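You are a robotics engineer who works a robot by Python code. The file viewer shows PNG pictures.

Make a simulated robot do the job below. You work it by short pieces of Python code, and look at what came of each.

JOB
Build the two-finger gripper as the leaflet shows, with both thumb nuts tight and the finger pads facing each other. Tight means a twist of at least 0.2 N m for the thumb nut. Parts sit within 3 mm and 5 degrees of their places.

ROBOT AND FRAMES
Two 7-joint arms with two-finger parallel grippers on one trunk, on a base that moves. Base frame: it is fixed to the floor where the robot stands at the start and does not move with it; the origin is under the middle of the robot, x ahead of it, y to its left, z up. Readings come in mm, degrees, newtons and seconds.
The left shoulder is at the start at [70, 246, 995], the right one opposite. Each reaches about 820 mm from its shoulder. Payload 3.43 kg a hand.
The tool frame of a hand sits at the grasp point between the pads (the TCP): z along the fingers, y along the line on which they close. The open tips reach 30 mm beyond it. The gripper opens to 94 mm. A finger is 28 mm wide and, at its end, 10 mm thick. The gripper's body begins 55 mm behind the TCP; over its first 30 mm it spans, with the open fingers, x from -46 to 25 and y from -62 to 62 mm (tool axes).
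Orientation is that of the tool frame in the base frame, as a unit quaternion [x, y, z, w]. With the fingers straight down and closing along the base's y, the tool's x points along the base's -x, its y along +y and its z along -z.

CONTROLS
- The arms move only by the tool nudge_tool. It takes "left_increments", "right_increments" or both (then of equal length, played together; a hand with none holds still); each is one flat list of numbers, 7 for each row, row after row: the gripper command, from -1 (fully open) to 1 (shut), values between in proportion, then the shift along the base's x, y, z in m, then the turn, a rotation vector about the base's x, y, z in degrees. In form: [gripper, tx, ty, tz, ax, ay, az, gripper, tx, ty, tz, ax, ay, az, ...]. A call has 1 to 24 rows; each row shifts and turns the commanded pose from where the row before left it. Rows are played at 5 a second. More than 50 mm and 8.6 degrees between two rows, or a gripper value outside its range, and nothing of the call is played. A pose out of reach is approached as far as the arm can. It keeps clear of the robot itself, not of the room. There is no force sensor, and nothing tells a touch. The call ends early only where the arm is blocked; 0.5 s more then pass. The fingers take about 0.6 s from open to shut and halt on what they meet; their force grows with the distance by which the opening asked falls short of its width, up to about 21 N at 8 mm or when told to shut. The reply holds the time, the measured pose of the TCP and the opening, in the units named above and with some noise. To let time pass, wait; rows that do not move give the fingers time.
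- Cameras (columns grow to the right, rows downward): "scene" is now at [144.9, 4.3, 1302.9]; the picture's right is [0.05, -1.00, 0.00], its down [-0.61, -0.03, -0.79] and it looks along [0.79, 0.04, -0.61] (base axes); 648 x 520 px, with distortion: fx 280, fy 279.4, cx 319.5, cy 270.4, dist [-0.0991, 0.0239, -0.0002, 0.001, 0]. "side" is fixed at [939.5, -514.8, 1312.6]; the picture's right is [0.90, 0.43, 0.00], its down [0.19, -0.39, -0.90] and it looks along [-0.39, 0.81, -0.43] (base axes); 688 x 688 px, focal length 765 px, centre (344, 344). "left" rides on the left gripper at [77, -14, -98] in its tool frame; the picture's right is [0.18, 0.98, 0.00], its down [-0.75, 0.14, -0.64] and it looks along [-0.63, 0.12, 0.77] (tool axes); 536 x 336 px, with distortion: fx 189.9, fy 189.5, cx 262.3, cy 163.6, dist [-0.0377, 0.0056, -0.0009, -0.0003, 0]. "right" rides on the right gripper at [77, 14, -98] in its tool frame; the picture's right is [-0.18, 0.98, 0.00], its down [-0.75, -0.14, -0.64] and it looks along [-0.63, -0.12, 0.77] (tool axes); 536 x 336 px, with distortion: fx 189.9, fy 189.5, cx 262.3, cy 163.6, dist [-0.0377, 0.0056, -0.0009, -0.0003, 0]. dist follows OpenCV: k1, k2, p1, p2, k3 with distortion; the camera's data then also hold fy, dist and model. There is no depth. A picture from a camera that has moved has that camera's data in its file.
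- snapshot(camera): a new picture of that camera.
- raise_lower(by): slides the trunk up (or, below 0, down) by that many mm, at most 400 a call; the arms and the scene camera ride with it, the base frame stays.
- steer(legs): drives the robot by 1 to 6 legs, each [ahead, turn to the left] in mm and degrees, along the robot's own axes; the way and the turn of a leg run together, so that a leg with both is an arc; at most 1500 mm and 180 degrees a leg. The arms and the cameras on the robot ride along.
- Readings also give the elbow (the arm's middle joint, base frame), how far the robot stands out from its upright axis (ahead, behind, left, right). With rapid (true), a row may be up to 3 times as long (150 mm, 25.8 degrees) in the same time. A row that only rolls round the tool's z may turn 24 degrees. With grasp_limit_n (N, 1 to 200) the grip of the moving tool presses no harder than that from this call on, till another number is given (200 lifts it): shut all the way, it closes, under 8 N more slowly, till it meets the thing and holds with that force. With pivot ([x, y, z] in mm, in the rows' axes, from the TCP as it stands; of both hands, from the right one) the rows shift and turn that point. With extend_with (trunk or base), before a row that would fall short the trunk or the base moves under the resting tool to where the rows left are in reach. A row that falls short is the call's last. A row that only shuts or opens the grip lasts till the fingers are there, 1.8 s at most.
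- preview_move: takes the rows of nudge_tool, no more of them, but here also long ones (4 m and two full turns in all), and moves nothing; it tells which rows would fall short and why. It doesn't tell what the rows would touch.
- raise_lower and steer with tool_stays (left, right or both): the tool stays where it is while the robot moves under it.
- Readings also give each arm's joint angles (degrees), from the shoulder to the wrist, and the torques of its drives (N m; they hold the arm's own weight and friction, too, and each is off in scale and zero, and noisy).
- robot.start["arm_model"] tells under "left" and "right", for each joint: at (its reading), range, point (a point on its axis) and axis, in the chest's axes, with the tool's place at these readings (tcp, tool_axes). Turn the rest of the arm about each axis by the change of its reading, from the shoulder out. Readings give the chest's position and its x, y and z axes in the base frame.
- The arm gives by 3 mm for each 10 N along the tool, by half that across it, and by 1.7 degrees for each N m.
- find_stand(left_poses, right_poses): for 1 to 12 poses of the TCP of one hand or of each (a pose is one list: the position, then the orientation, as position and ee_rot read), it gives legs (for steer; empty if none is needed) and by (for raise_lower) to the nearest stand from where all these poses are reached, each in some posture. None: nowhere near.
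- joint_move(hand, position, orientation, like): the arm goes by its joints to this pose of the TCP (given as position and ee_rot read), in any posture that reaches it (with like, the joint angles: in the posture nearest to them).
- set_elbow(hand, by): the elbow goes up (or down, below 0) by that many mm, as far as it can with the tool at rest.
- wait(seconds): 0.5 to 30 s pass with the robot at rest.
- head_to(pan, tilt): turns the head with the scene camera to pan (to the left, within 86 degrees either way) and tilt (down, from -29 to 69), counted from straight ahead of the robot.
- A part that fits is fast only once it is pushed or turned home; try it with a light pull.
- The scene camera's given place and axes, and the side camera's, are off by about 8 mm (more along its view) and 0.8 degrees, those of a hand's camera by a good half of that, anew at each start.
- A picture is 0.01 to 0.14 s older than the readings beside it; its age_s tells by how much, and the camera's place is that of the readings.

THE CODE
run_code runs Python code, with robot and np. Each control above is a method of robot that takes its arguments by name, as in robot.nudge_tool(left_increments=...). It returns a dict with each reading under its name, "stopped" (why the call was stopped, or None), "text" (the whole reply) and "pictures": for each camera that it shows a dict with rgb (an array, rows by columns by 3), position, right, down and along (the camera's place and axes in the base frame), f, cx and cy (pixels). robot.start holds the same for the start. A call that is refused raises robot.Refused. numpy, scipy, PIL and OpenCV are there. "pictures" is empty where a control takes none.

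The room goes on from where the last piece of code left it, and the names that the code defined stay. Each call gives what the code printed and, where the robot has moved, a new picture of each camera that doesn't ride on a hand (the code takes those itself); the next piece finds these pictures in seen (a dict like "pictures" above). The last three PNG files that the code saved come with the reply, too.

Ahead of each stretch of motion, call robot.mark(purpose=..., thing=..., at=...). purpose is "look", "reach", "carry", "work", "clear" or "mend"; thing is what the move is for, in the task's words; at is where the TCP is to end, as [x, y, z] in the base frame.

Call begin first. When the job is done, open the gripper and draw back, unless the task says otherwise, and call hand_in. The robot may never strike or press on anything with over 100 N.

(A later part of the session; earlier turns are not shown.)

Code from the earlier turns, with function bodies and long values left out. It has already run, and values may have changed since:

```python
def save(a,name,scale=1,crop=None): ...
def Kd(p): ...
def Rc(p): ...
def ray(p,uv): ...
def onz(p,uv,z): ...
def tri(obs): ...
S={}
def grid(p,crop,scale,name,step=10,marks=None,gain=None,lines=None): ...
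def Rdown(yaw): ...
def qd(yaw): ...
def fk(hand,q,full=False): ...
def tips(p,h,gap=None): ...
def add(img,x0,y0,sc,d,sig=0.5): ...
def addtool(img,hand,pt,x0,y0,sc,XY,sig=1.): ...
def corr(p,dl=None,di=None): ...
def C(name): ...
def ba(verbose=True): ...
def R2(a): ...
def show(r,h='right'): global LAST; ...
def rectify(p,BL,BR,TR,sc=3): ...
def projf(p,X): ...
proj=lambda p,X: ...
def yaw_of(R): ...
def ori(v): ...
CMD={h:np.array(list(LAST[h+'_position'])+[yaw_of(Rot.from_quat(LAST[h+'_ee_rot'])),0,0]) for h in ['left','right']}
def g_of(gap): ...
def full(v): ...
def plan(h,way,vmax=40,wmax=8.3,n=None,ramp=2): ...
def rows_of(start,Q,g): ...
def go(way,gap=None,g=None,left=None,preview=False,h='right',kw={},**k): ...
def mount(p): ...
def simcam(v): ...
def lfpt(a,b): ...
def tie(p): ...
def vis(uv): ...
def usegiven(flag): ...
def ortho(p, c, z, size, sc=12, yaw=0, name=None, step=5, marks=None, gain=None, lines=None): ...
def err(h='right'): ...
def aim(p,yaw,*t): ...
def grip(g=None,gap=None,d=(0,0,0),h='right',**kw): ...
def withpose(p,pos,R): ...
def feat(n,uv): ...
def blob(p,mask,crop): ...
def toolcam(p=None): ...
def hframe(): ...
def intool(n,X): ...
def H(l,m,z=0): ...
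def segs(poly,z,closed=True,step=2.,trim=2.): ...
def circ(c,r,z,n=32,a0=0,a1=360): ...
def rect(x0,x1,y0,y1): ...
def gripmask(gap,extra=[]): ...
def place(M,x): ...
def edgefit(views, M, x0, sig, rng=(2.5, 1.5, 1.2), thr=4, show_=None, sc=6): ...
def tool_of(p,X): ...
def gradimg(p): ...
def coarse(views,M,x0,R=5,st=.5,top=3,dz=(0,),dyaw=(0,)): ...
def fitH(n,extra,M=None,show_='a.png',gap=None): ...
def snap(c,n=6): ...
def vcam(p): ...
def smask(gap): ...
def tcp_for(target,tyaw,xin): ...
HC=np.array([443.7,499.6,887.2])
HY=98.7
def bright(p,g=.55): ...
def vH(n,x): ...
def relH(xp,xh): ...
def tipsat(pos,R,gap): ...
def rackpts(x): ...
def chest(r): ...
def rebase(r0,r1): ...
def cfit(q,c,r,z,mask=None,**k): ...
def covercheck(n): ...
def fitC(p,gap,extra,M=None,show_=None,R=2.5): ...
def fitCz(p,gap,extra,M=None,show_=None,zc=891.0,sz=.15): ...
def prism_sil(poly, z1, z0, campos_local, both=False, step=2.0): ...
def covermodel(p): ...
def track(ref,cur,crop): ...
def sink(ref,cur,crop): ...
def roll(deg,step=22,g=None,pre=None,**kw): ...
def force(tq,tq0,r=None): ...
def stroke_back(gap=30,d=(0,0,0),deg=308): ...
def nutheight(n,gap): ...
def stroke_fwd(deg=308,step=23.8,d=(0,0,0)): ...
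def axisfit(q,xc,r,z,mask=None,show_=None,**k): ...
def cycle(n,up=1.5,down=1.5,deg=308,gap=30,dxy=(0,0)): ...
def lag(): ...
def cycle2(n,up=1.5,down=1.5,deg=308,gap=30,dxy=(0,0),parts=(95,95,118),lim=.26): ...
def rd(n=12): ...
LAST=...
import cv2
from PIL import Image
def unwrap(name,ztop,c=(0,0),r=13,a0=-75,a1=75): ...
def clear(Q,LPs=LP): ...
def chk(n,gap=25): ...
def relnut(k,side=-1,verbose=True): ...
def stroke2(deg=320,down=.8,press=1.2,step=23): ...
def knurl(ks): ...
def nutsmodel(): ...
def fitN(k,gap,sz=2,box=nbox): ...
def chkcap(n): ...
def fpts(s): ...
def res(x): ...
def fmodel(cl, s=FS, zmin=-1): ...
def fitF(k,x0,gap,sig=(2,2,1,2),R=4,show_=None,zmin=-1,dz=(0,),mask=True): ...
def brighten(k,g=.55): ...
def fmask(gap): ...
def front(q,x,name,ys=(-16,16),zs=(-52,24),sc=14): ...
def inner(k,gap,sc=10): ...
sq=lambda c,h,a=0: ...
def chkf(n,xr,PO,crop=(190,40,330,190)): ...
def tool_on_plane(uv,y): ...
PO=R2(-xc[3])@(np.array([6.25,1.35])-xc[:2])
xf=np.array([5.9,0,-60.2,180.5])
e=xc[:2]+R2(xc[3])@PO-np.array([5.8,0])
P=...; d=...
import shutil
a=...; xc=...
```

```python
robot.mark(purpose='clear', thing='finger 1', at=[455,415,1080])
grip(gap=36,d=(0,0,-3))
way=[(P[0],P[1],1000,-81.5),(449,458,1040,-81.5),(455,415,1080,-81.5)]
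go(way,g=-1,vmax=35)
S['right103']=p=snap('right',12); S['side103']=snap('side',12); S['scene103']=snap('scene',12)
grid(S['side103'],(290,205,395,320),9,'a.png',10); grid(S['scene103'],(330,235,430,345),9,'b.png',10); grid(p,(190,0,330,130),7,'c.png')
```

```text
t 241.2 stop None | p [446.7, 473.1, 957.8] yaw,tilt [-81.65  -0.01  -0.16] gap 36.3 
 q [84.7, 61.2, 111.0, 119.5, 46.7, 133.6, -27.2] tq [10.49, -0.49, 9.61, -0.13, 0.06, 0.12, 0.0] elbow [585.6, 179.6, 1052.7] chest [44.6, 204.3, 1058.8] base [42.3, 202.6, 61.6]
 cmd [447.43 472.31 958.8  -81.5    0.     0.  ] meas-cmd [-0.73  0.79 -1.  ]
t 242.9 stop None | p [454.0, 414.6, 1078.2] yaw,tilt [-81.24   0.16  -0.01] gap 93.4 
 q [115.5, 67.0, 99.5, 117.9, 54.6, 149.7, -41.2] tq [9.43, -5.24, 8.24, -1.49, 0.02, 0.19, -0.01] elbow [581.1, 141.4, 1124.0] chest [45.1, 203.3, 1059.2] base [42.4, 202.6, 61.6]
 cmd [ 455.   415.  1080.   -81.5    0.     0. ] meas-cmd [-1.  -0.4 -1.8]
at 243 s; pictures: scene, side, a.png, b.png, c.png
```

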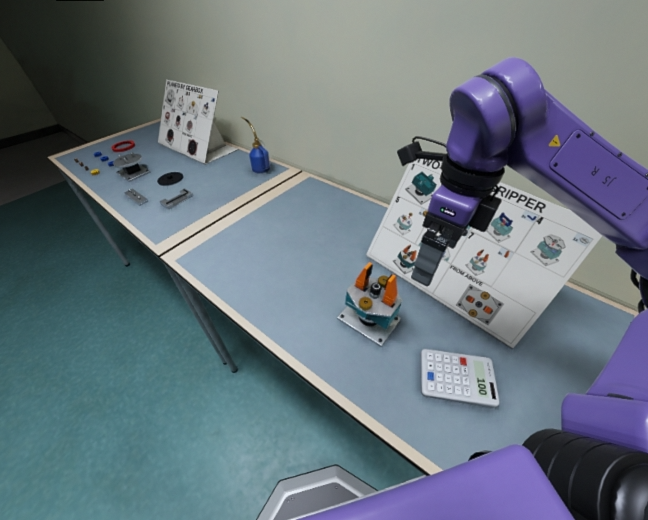

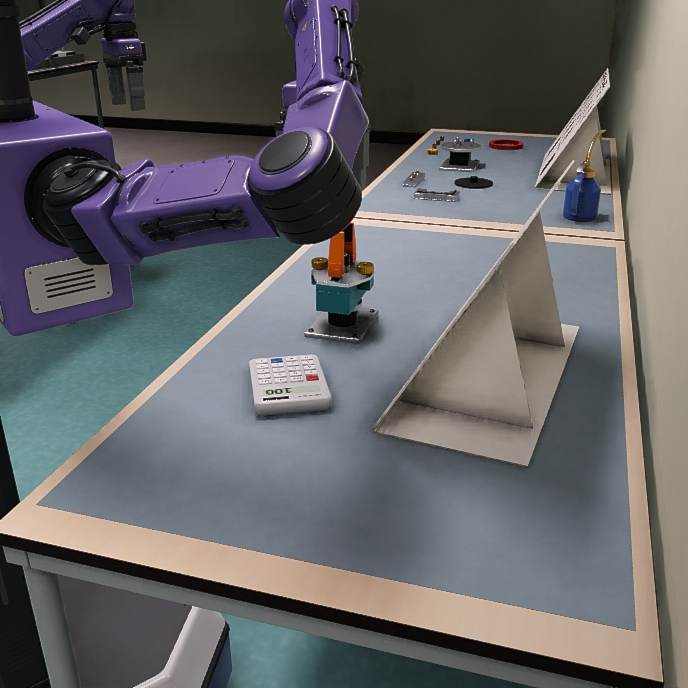

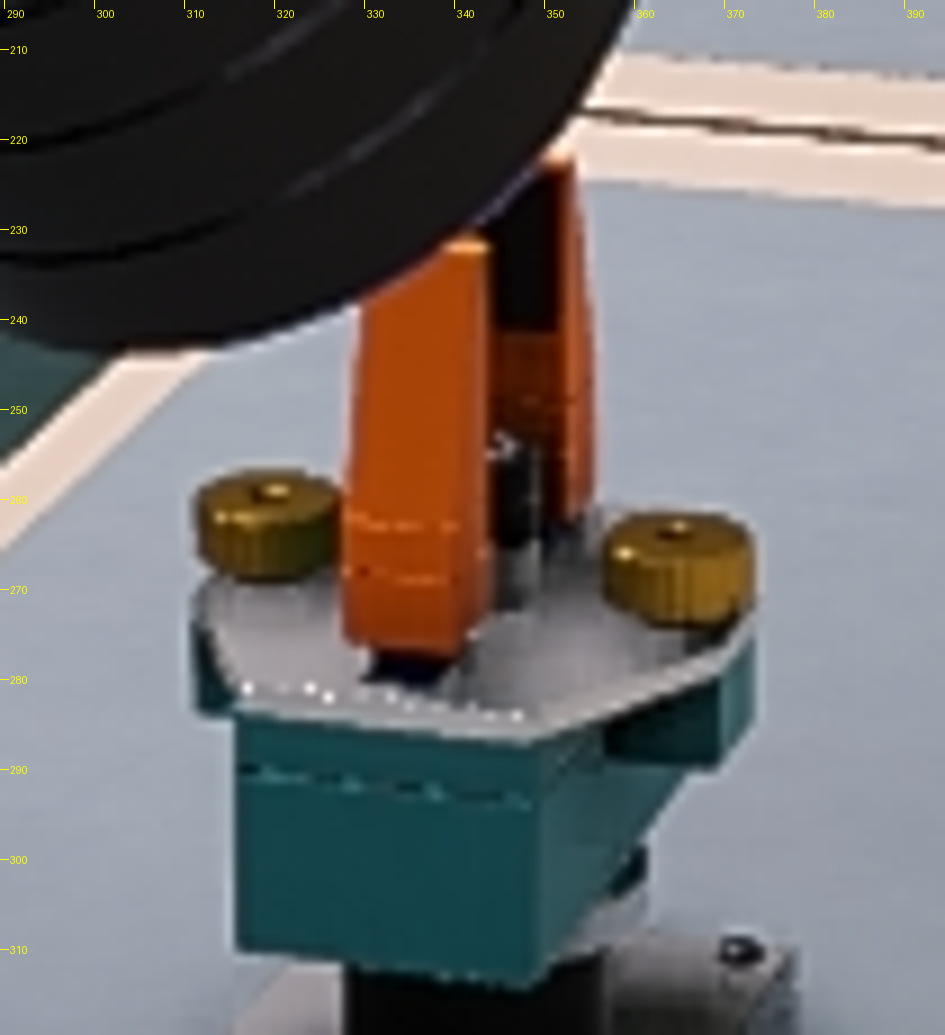

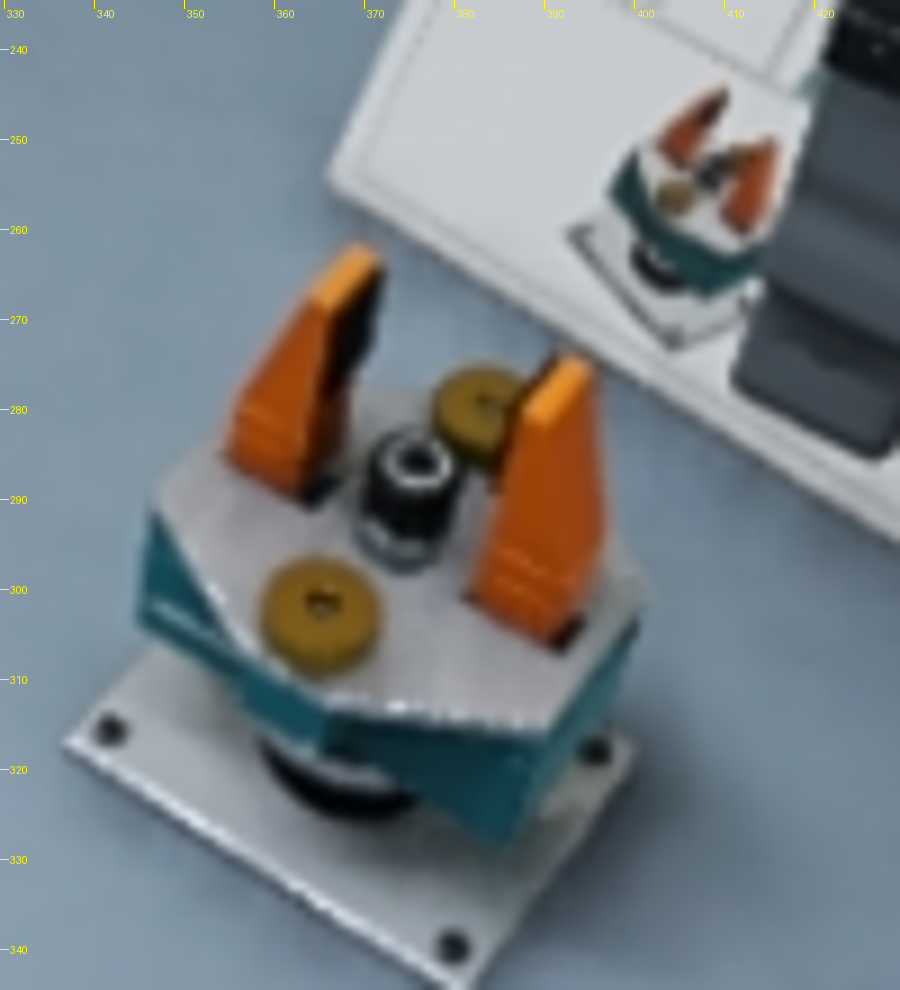

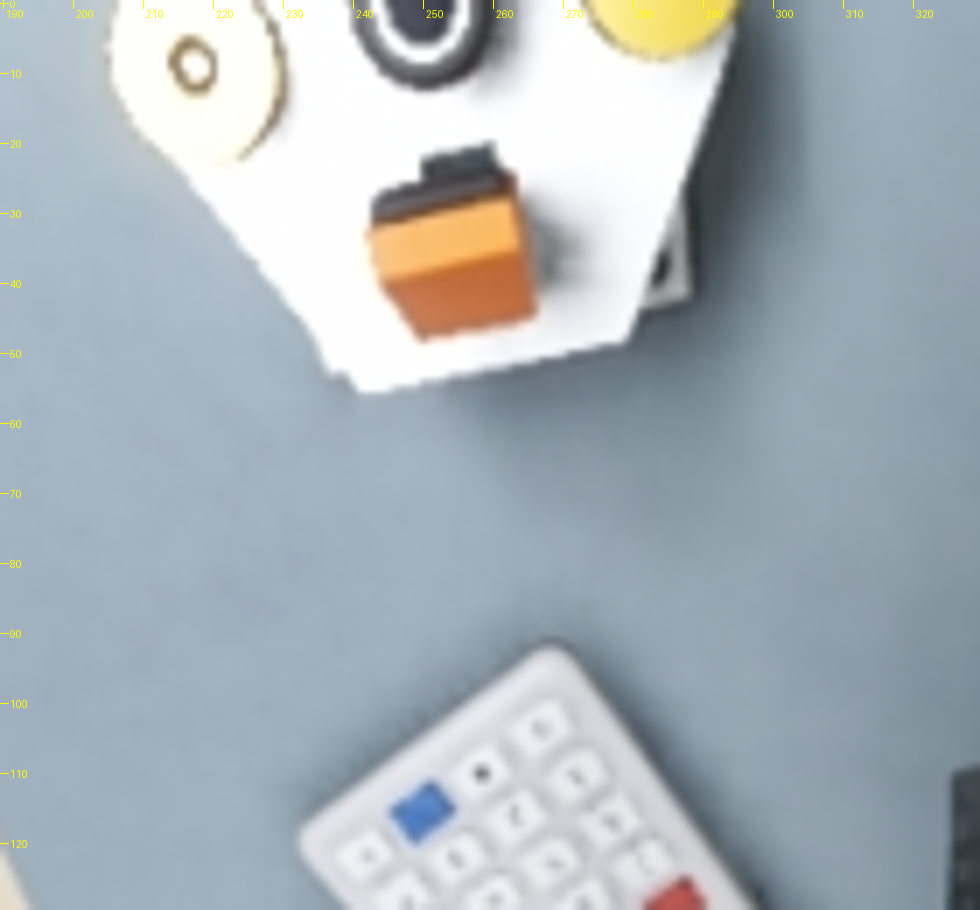

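```python
cs=C('scene103'); cd=C('side103')
def vis(c,x): o=c['position']; return fmodel(np.r_[R2(-x[3])@(o[:2]-x[:2]),o[2]-x[2]])
# register the scene camera on the nuts and the cap
Mreg=np.vstack([nutsmodel(),circ((0,0),7.4,26.6,16)])
x0=np.r_[HC[:2],891.1,HY]; xr=edgefit([(cs,None)],Mreg,coarse([(cs,None)],Mreg,x0,R=5,top=1),[3,3,.01,.5],rng=(1.2,1))
cs=dict(cs); cs['position']=cs['position']-np.r_[xr[:2]-HC[:2],0]
ms=np.zeros((688,688),np.uint8); cv2.fillPoly(ms,[np.array([(280,246),(318,245),(340,233),(356,218),(365,200),(280,200)],np.int32)],1)
for nm,l,yw,sh in [('far',32,HY-180,'a.png'),('near',-32.3,HY,'b.png')]:
    x0=np.r_[H(l,0,0)[:2],897.5,yw]; m2=ms.copy()
    if nm=='far': m2[225:285,325:345]=1
    x=edgefit([(cs,None,vis(cs,x0)),(cd,m2,vis(cd,x0))],None,np.r_[x0,0,0],[2,2,2,3,3,3],rng=(1.2,1,1),show_=[sh,None])
    print(nm,'l,m',(R2(-HY)@(x[:2]-HC[:2])).round(1),'bottom z',x[2].round(1),'yaw err',(x[3]-yw).round(1),'tilt',x[4:].round(1))
a=S['side0']['rgb'].astype(float); b=S['side103']['rgb'].astype(float)
Image.fromarray(np.hstack([a[60:480,230:640],b[60:480,230:640]]).astype(np.uint8)).resize((1640,840),Image.BICUBIC).save('c.png')
```

```text
coarse [(5.58, [444.7, 499.6, 891.1, 98.7])]
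  fit [444.78 499.77 891.1   98.9 ] +- [0.2  0.2  0.01 0.31] n 55 med res 0.13
  fit [438.88 532.41 895.72 -80.03  -0.12   0.62] +- [0.11 0.14 0.18 0.33 0.18 0.18] n 341 med res 0.13
far l,m [33.2 -0.2] bottom z 895.7 yaw err 1.3 tilt [-0.1  0.6]
  fit [448.79 466.97 896.73  98.97  -0.28   0.65] +- [0.14 0.15 0.14 0.44 0.18 0.21] n 369 med res 0.19
near l,m [-33.   -0.1] bottom z 896.7 yaw err 0.3 tilt [-0.3  0.7]
at 243 s; pictures: a.png, b.png, c.png
```

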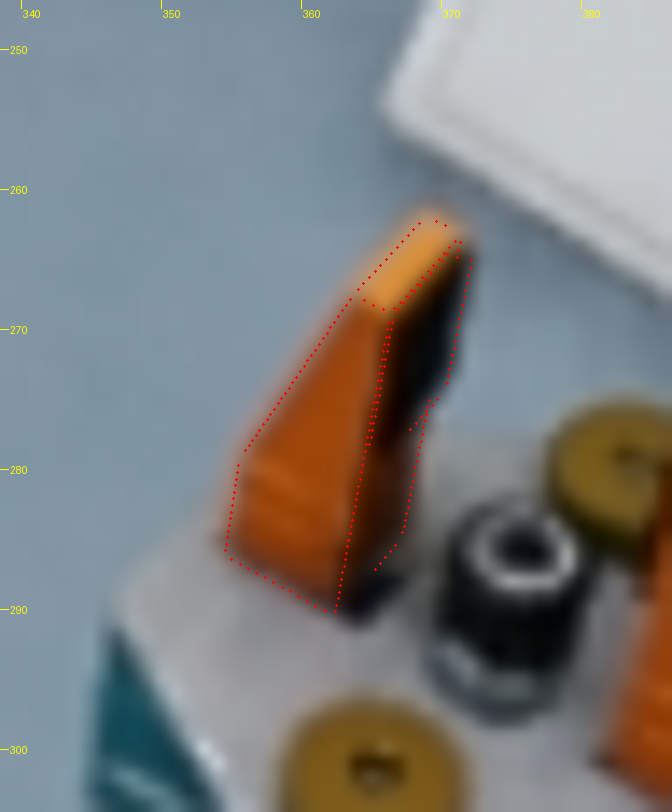

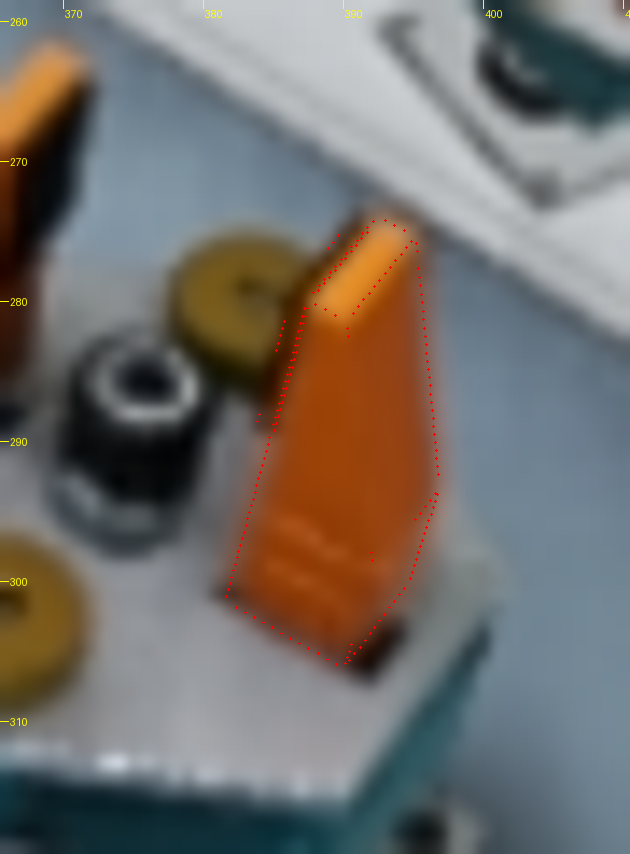

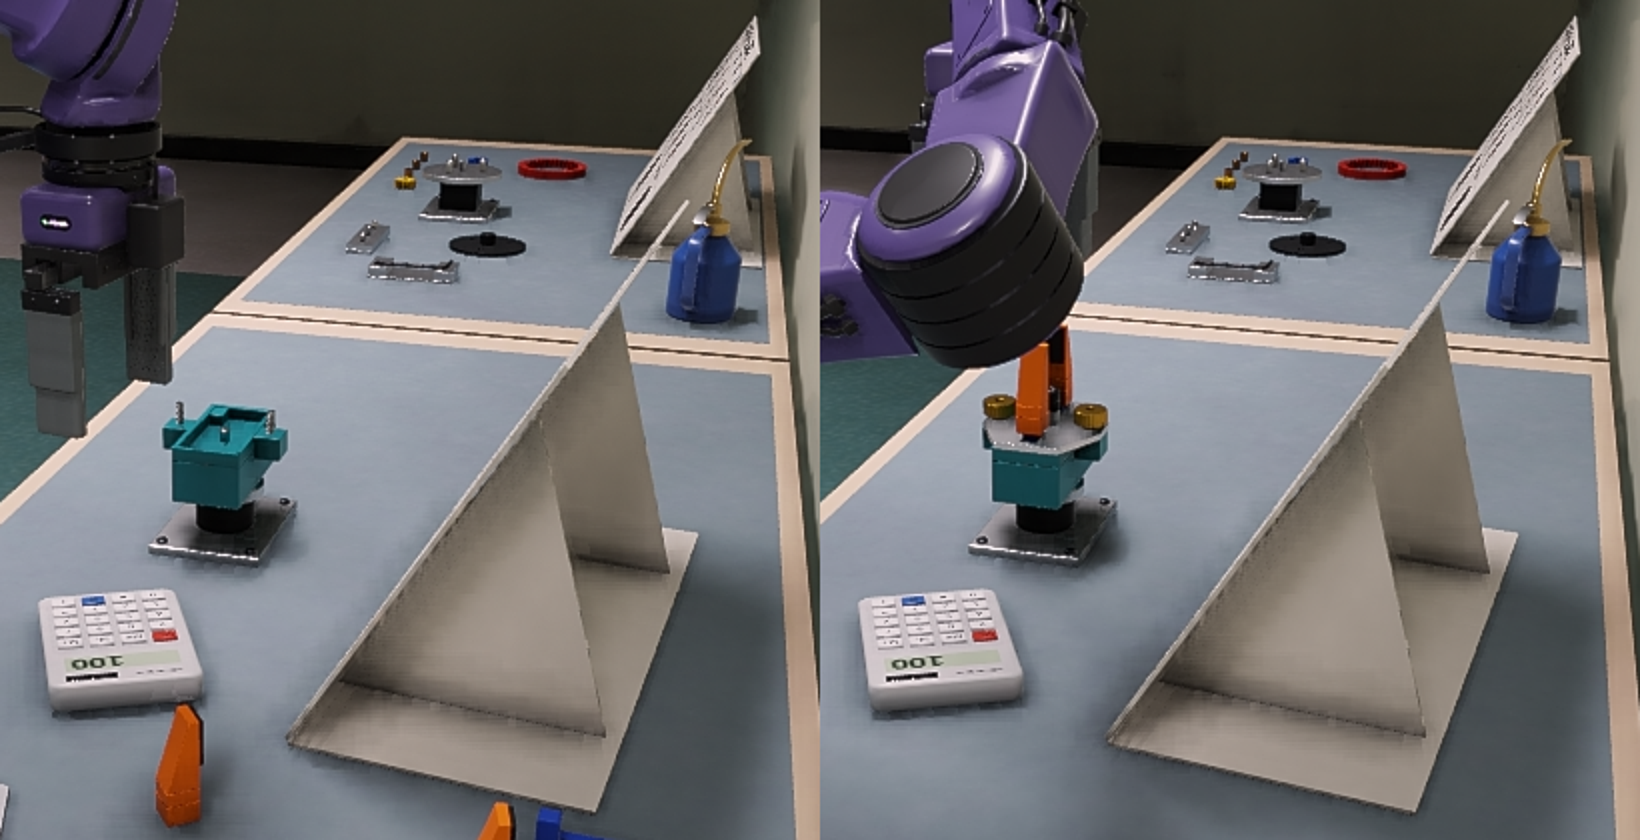

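Request:
hand_in()

```text
Handed in.
```

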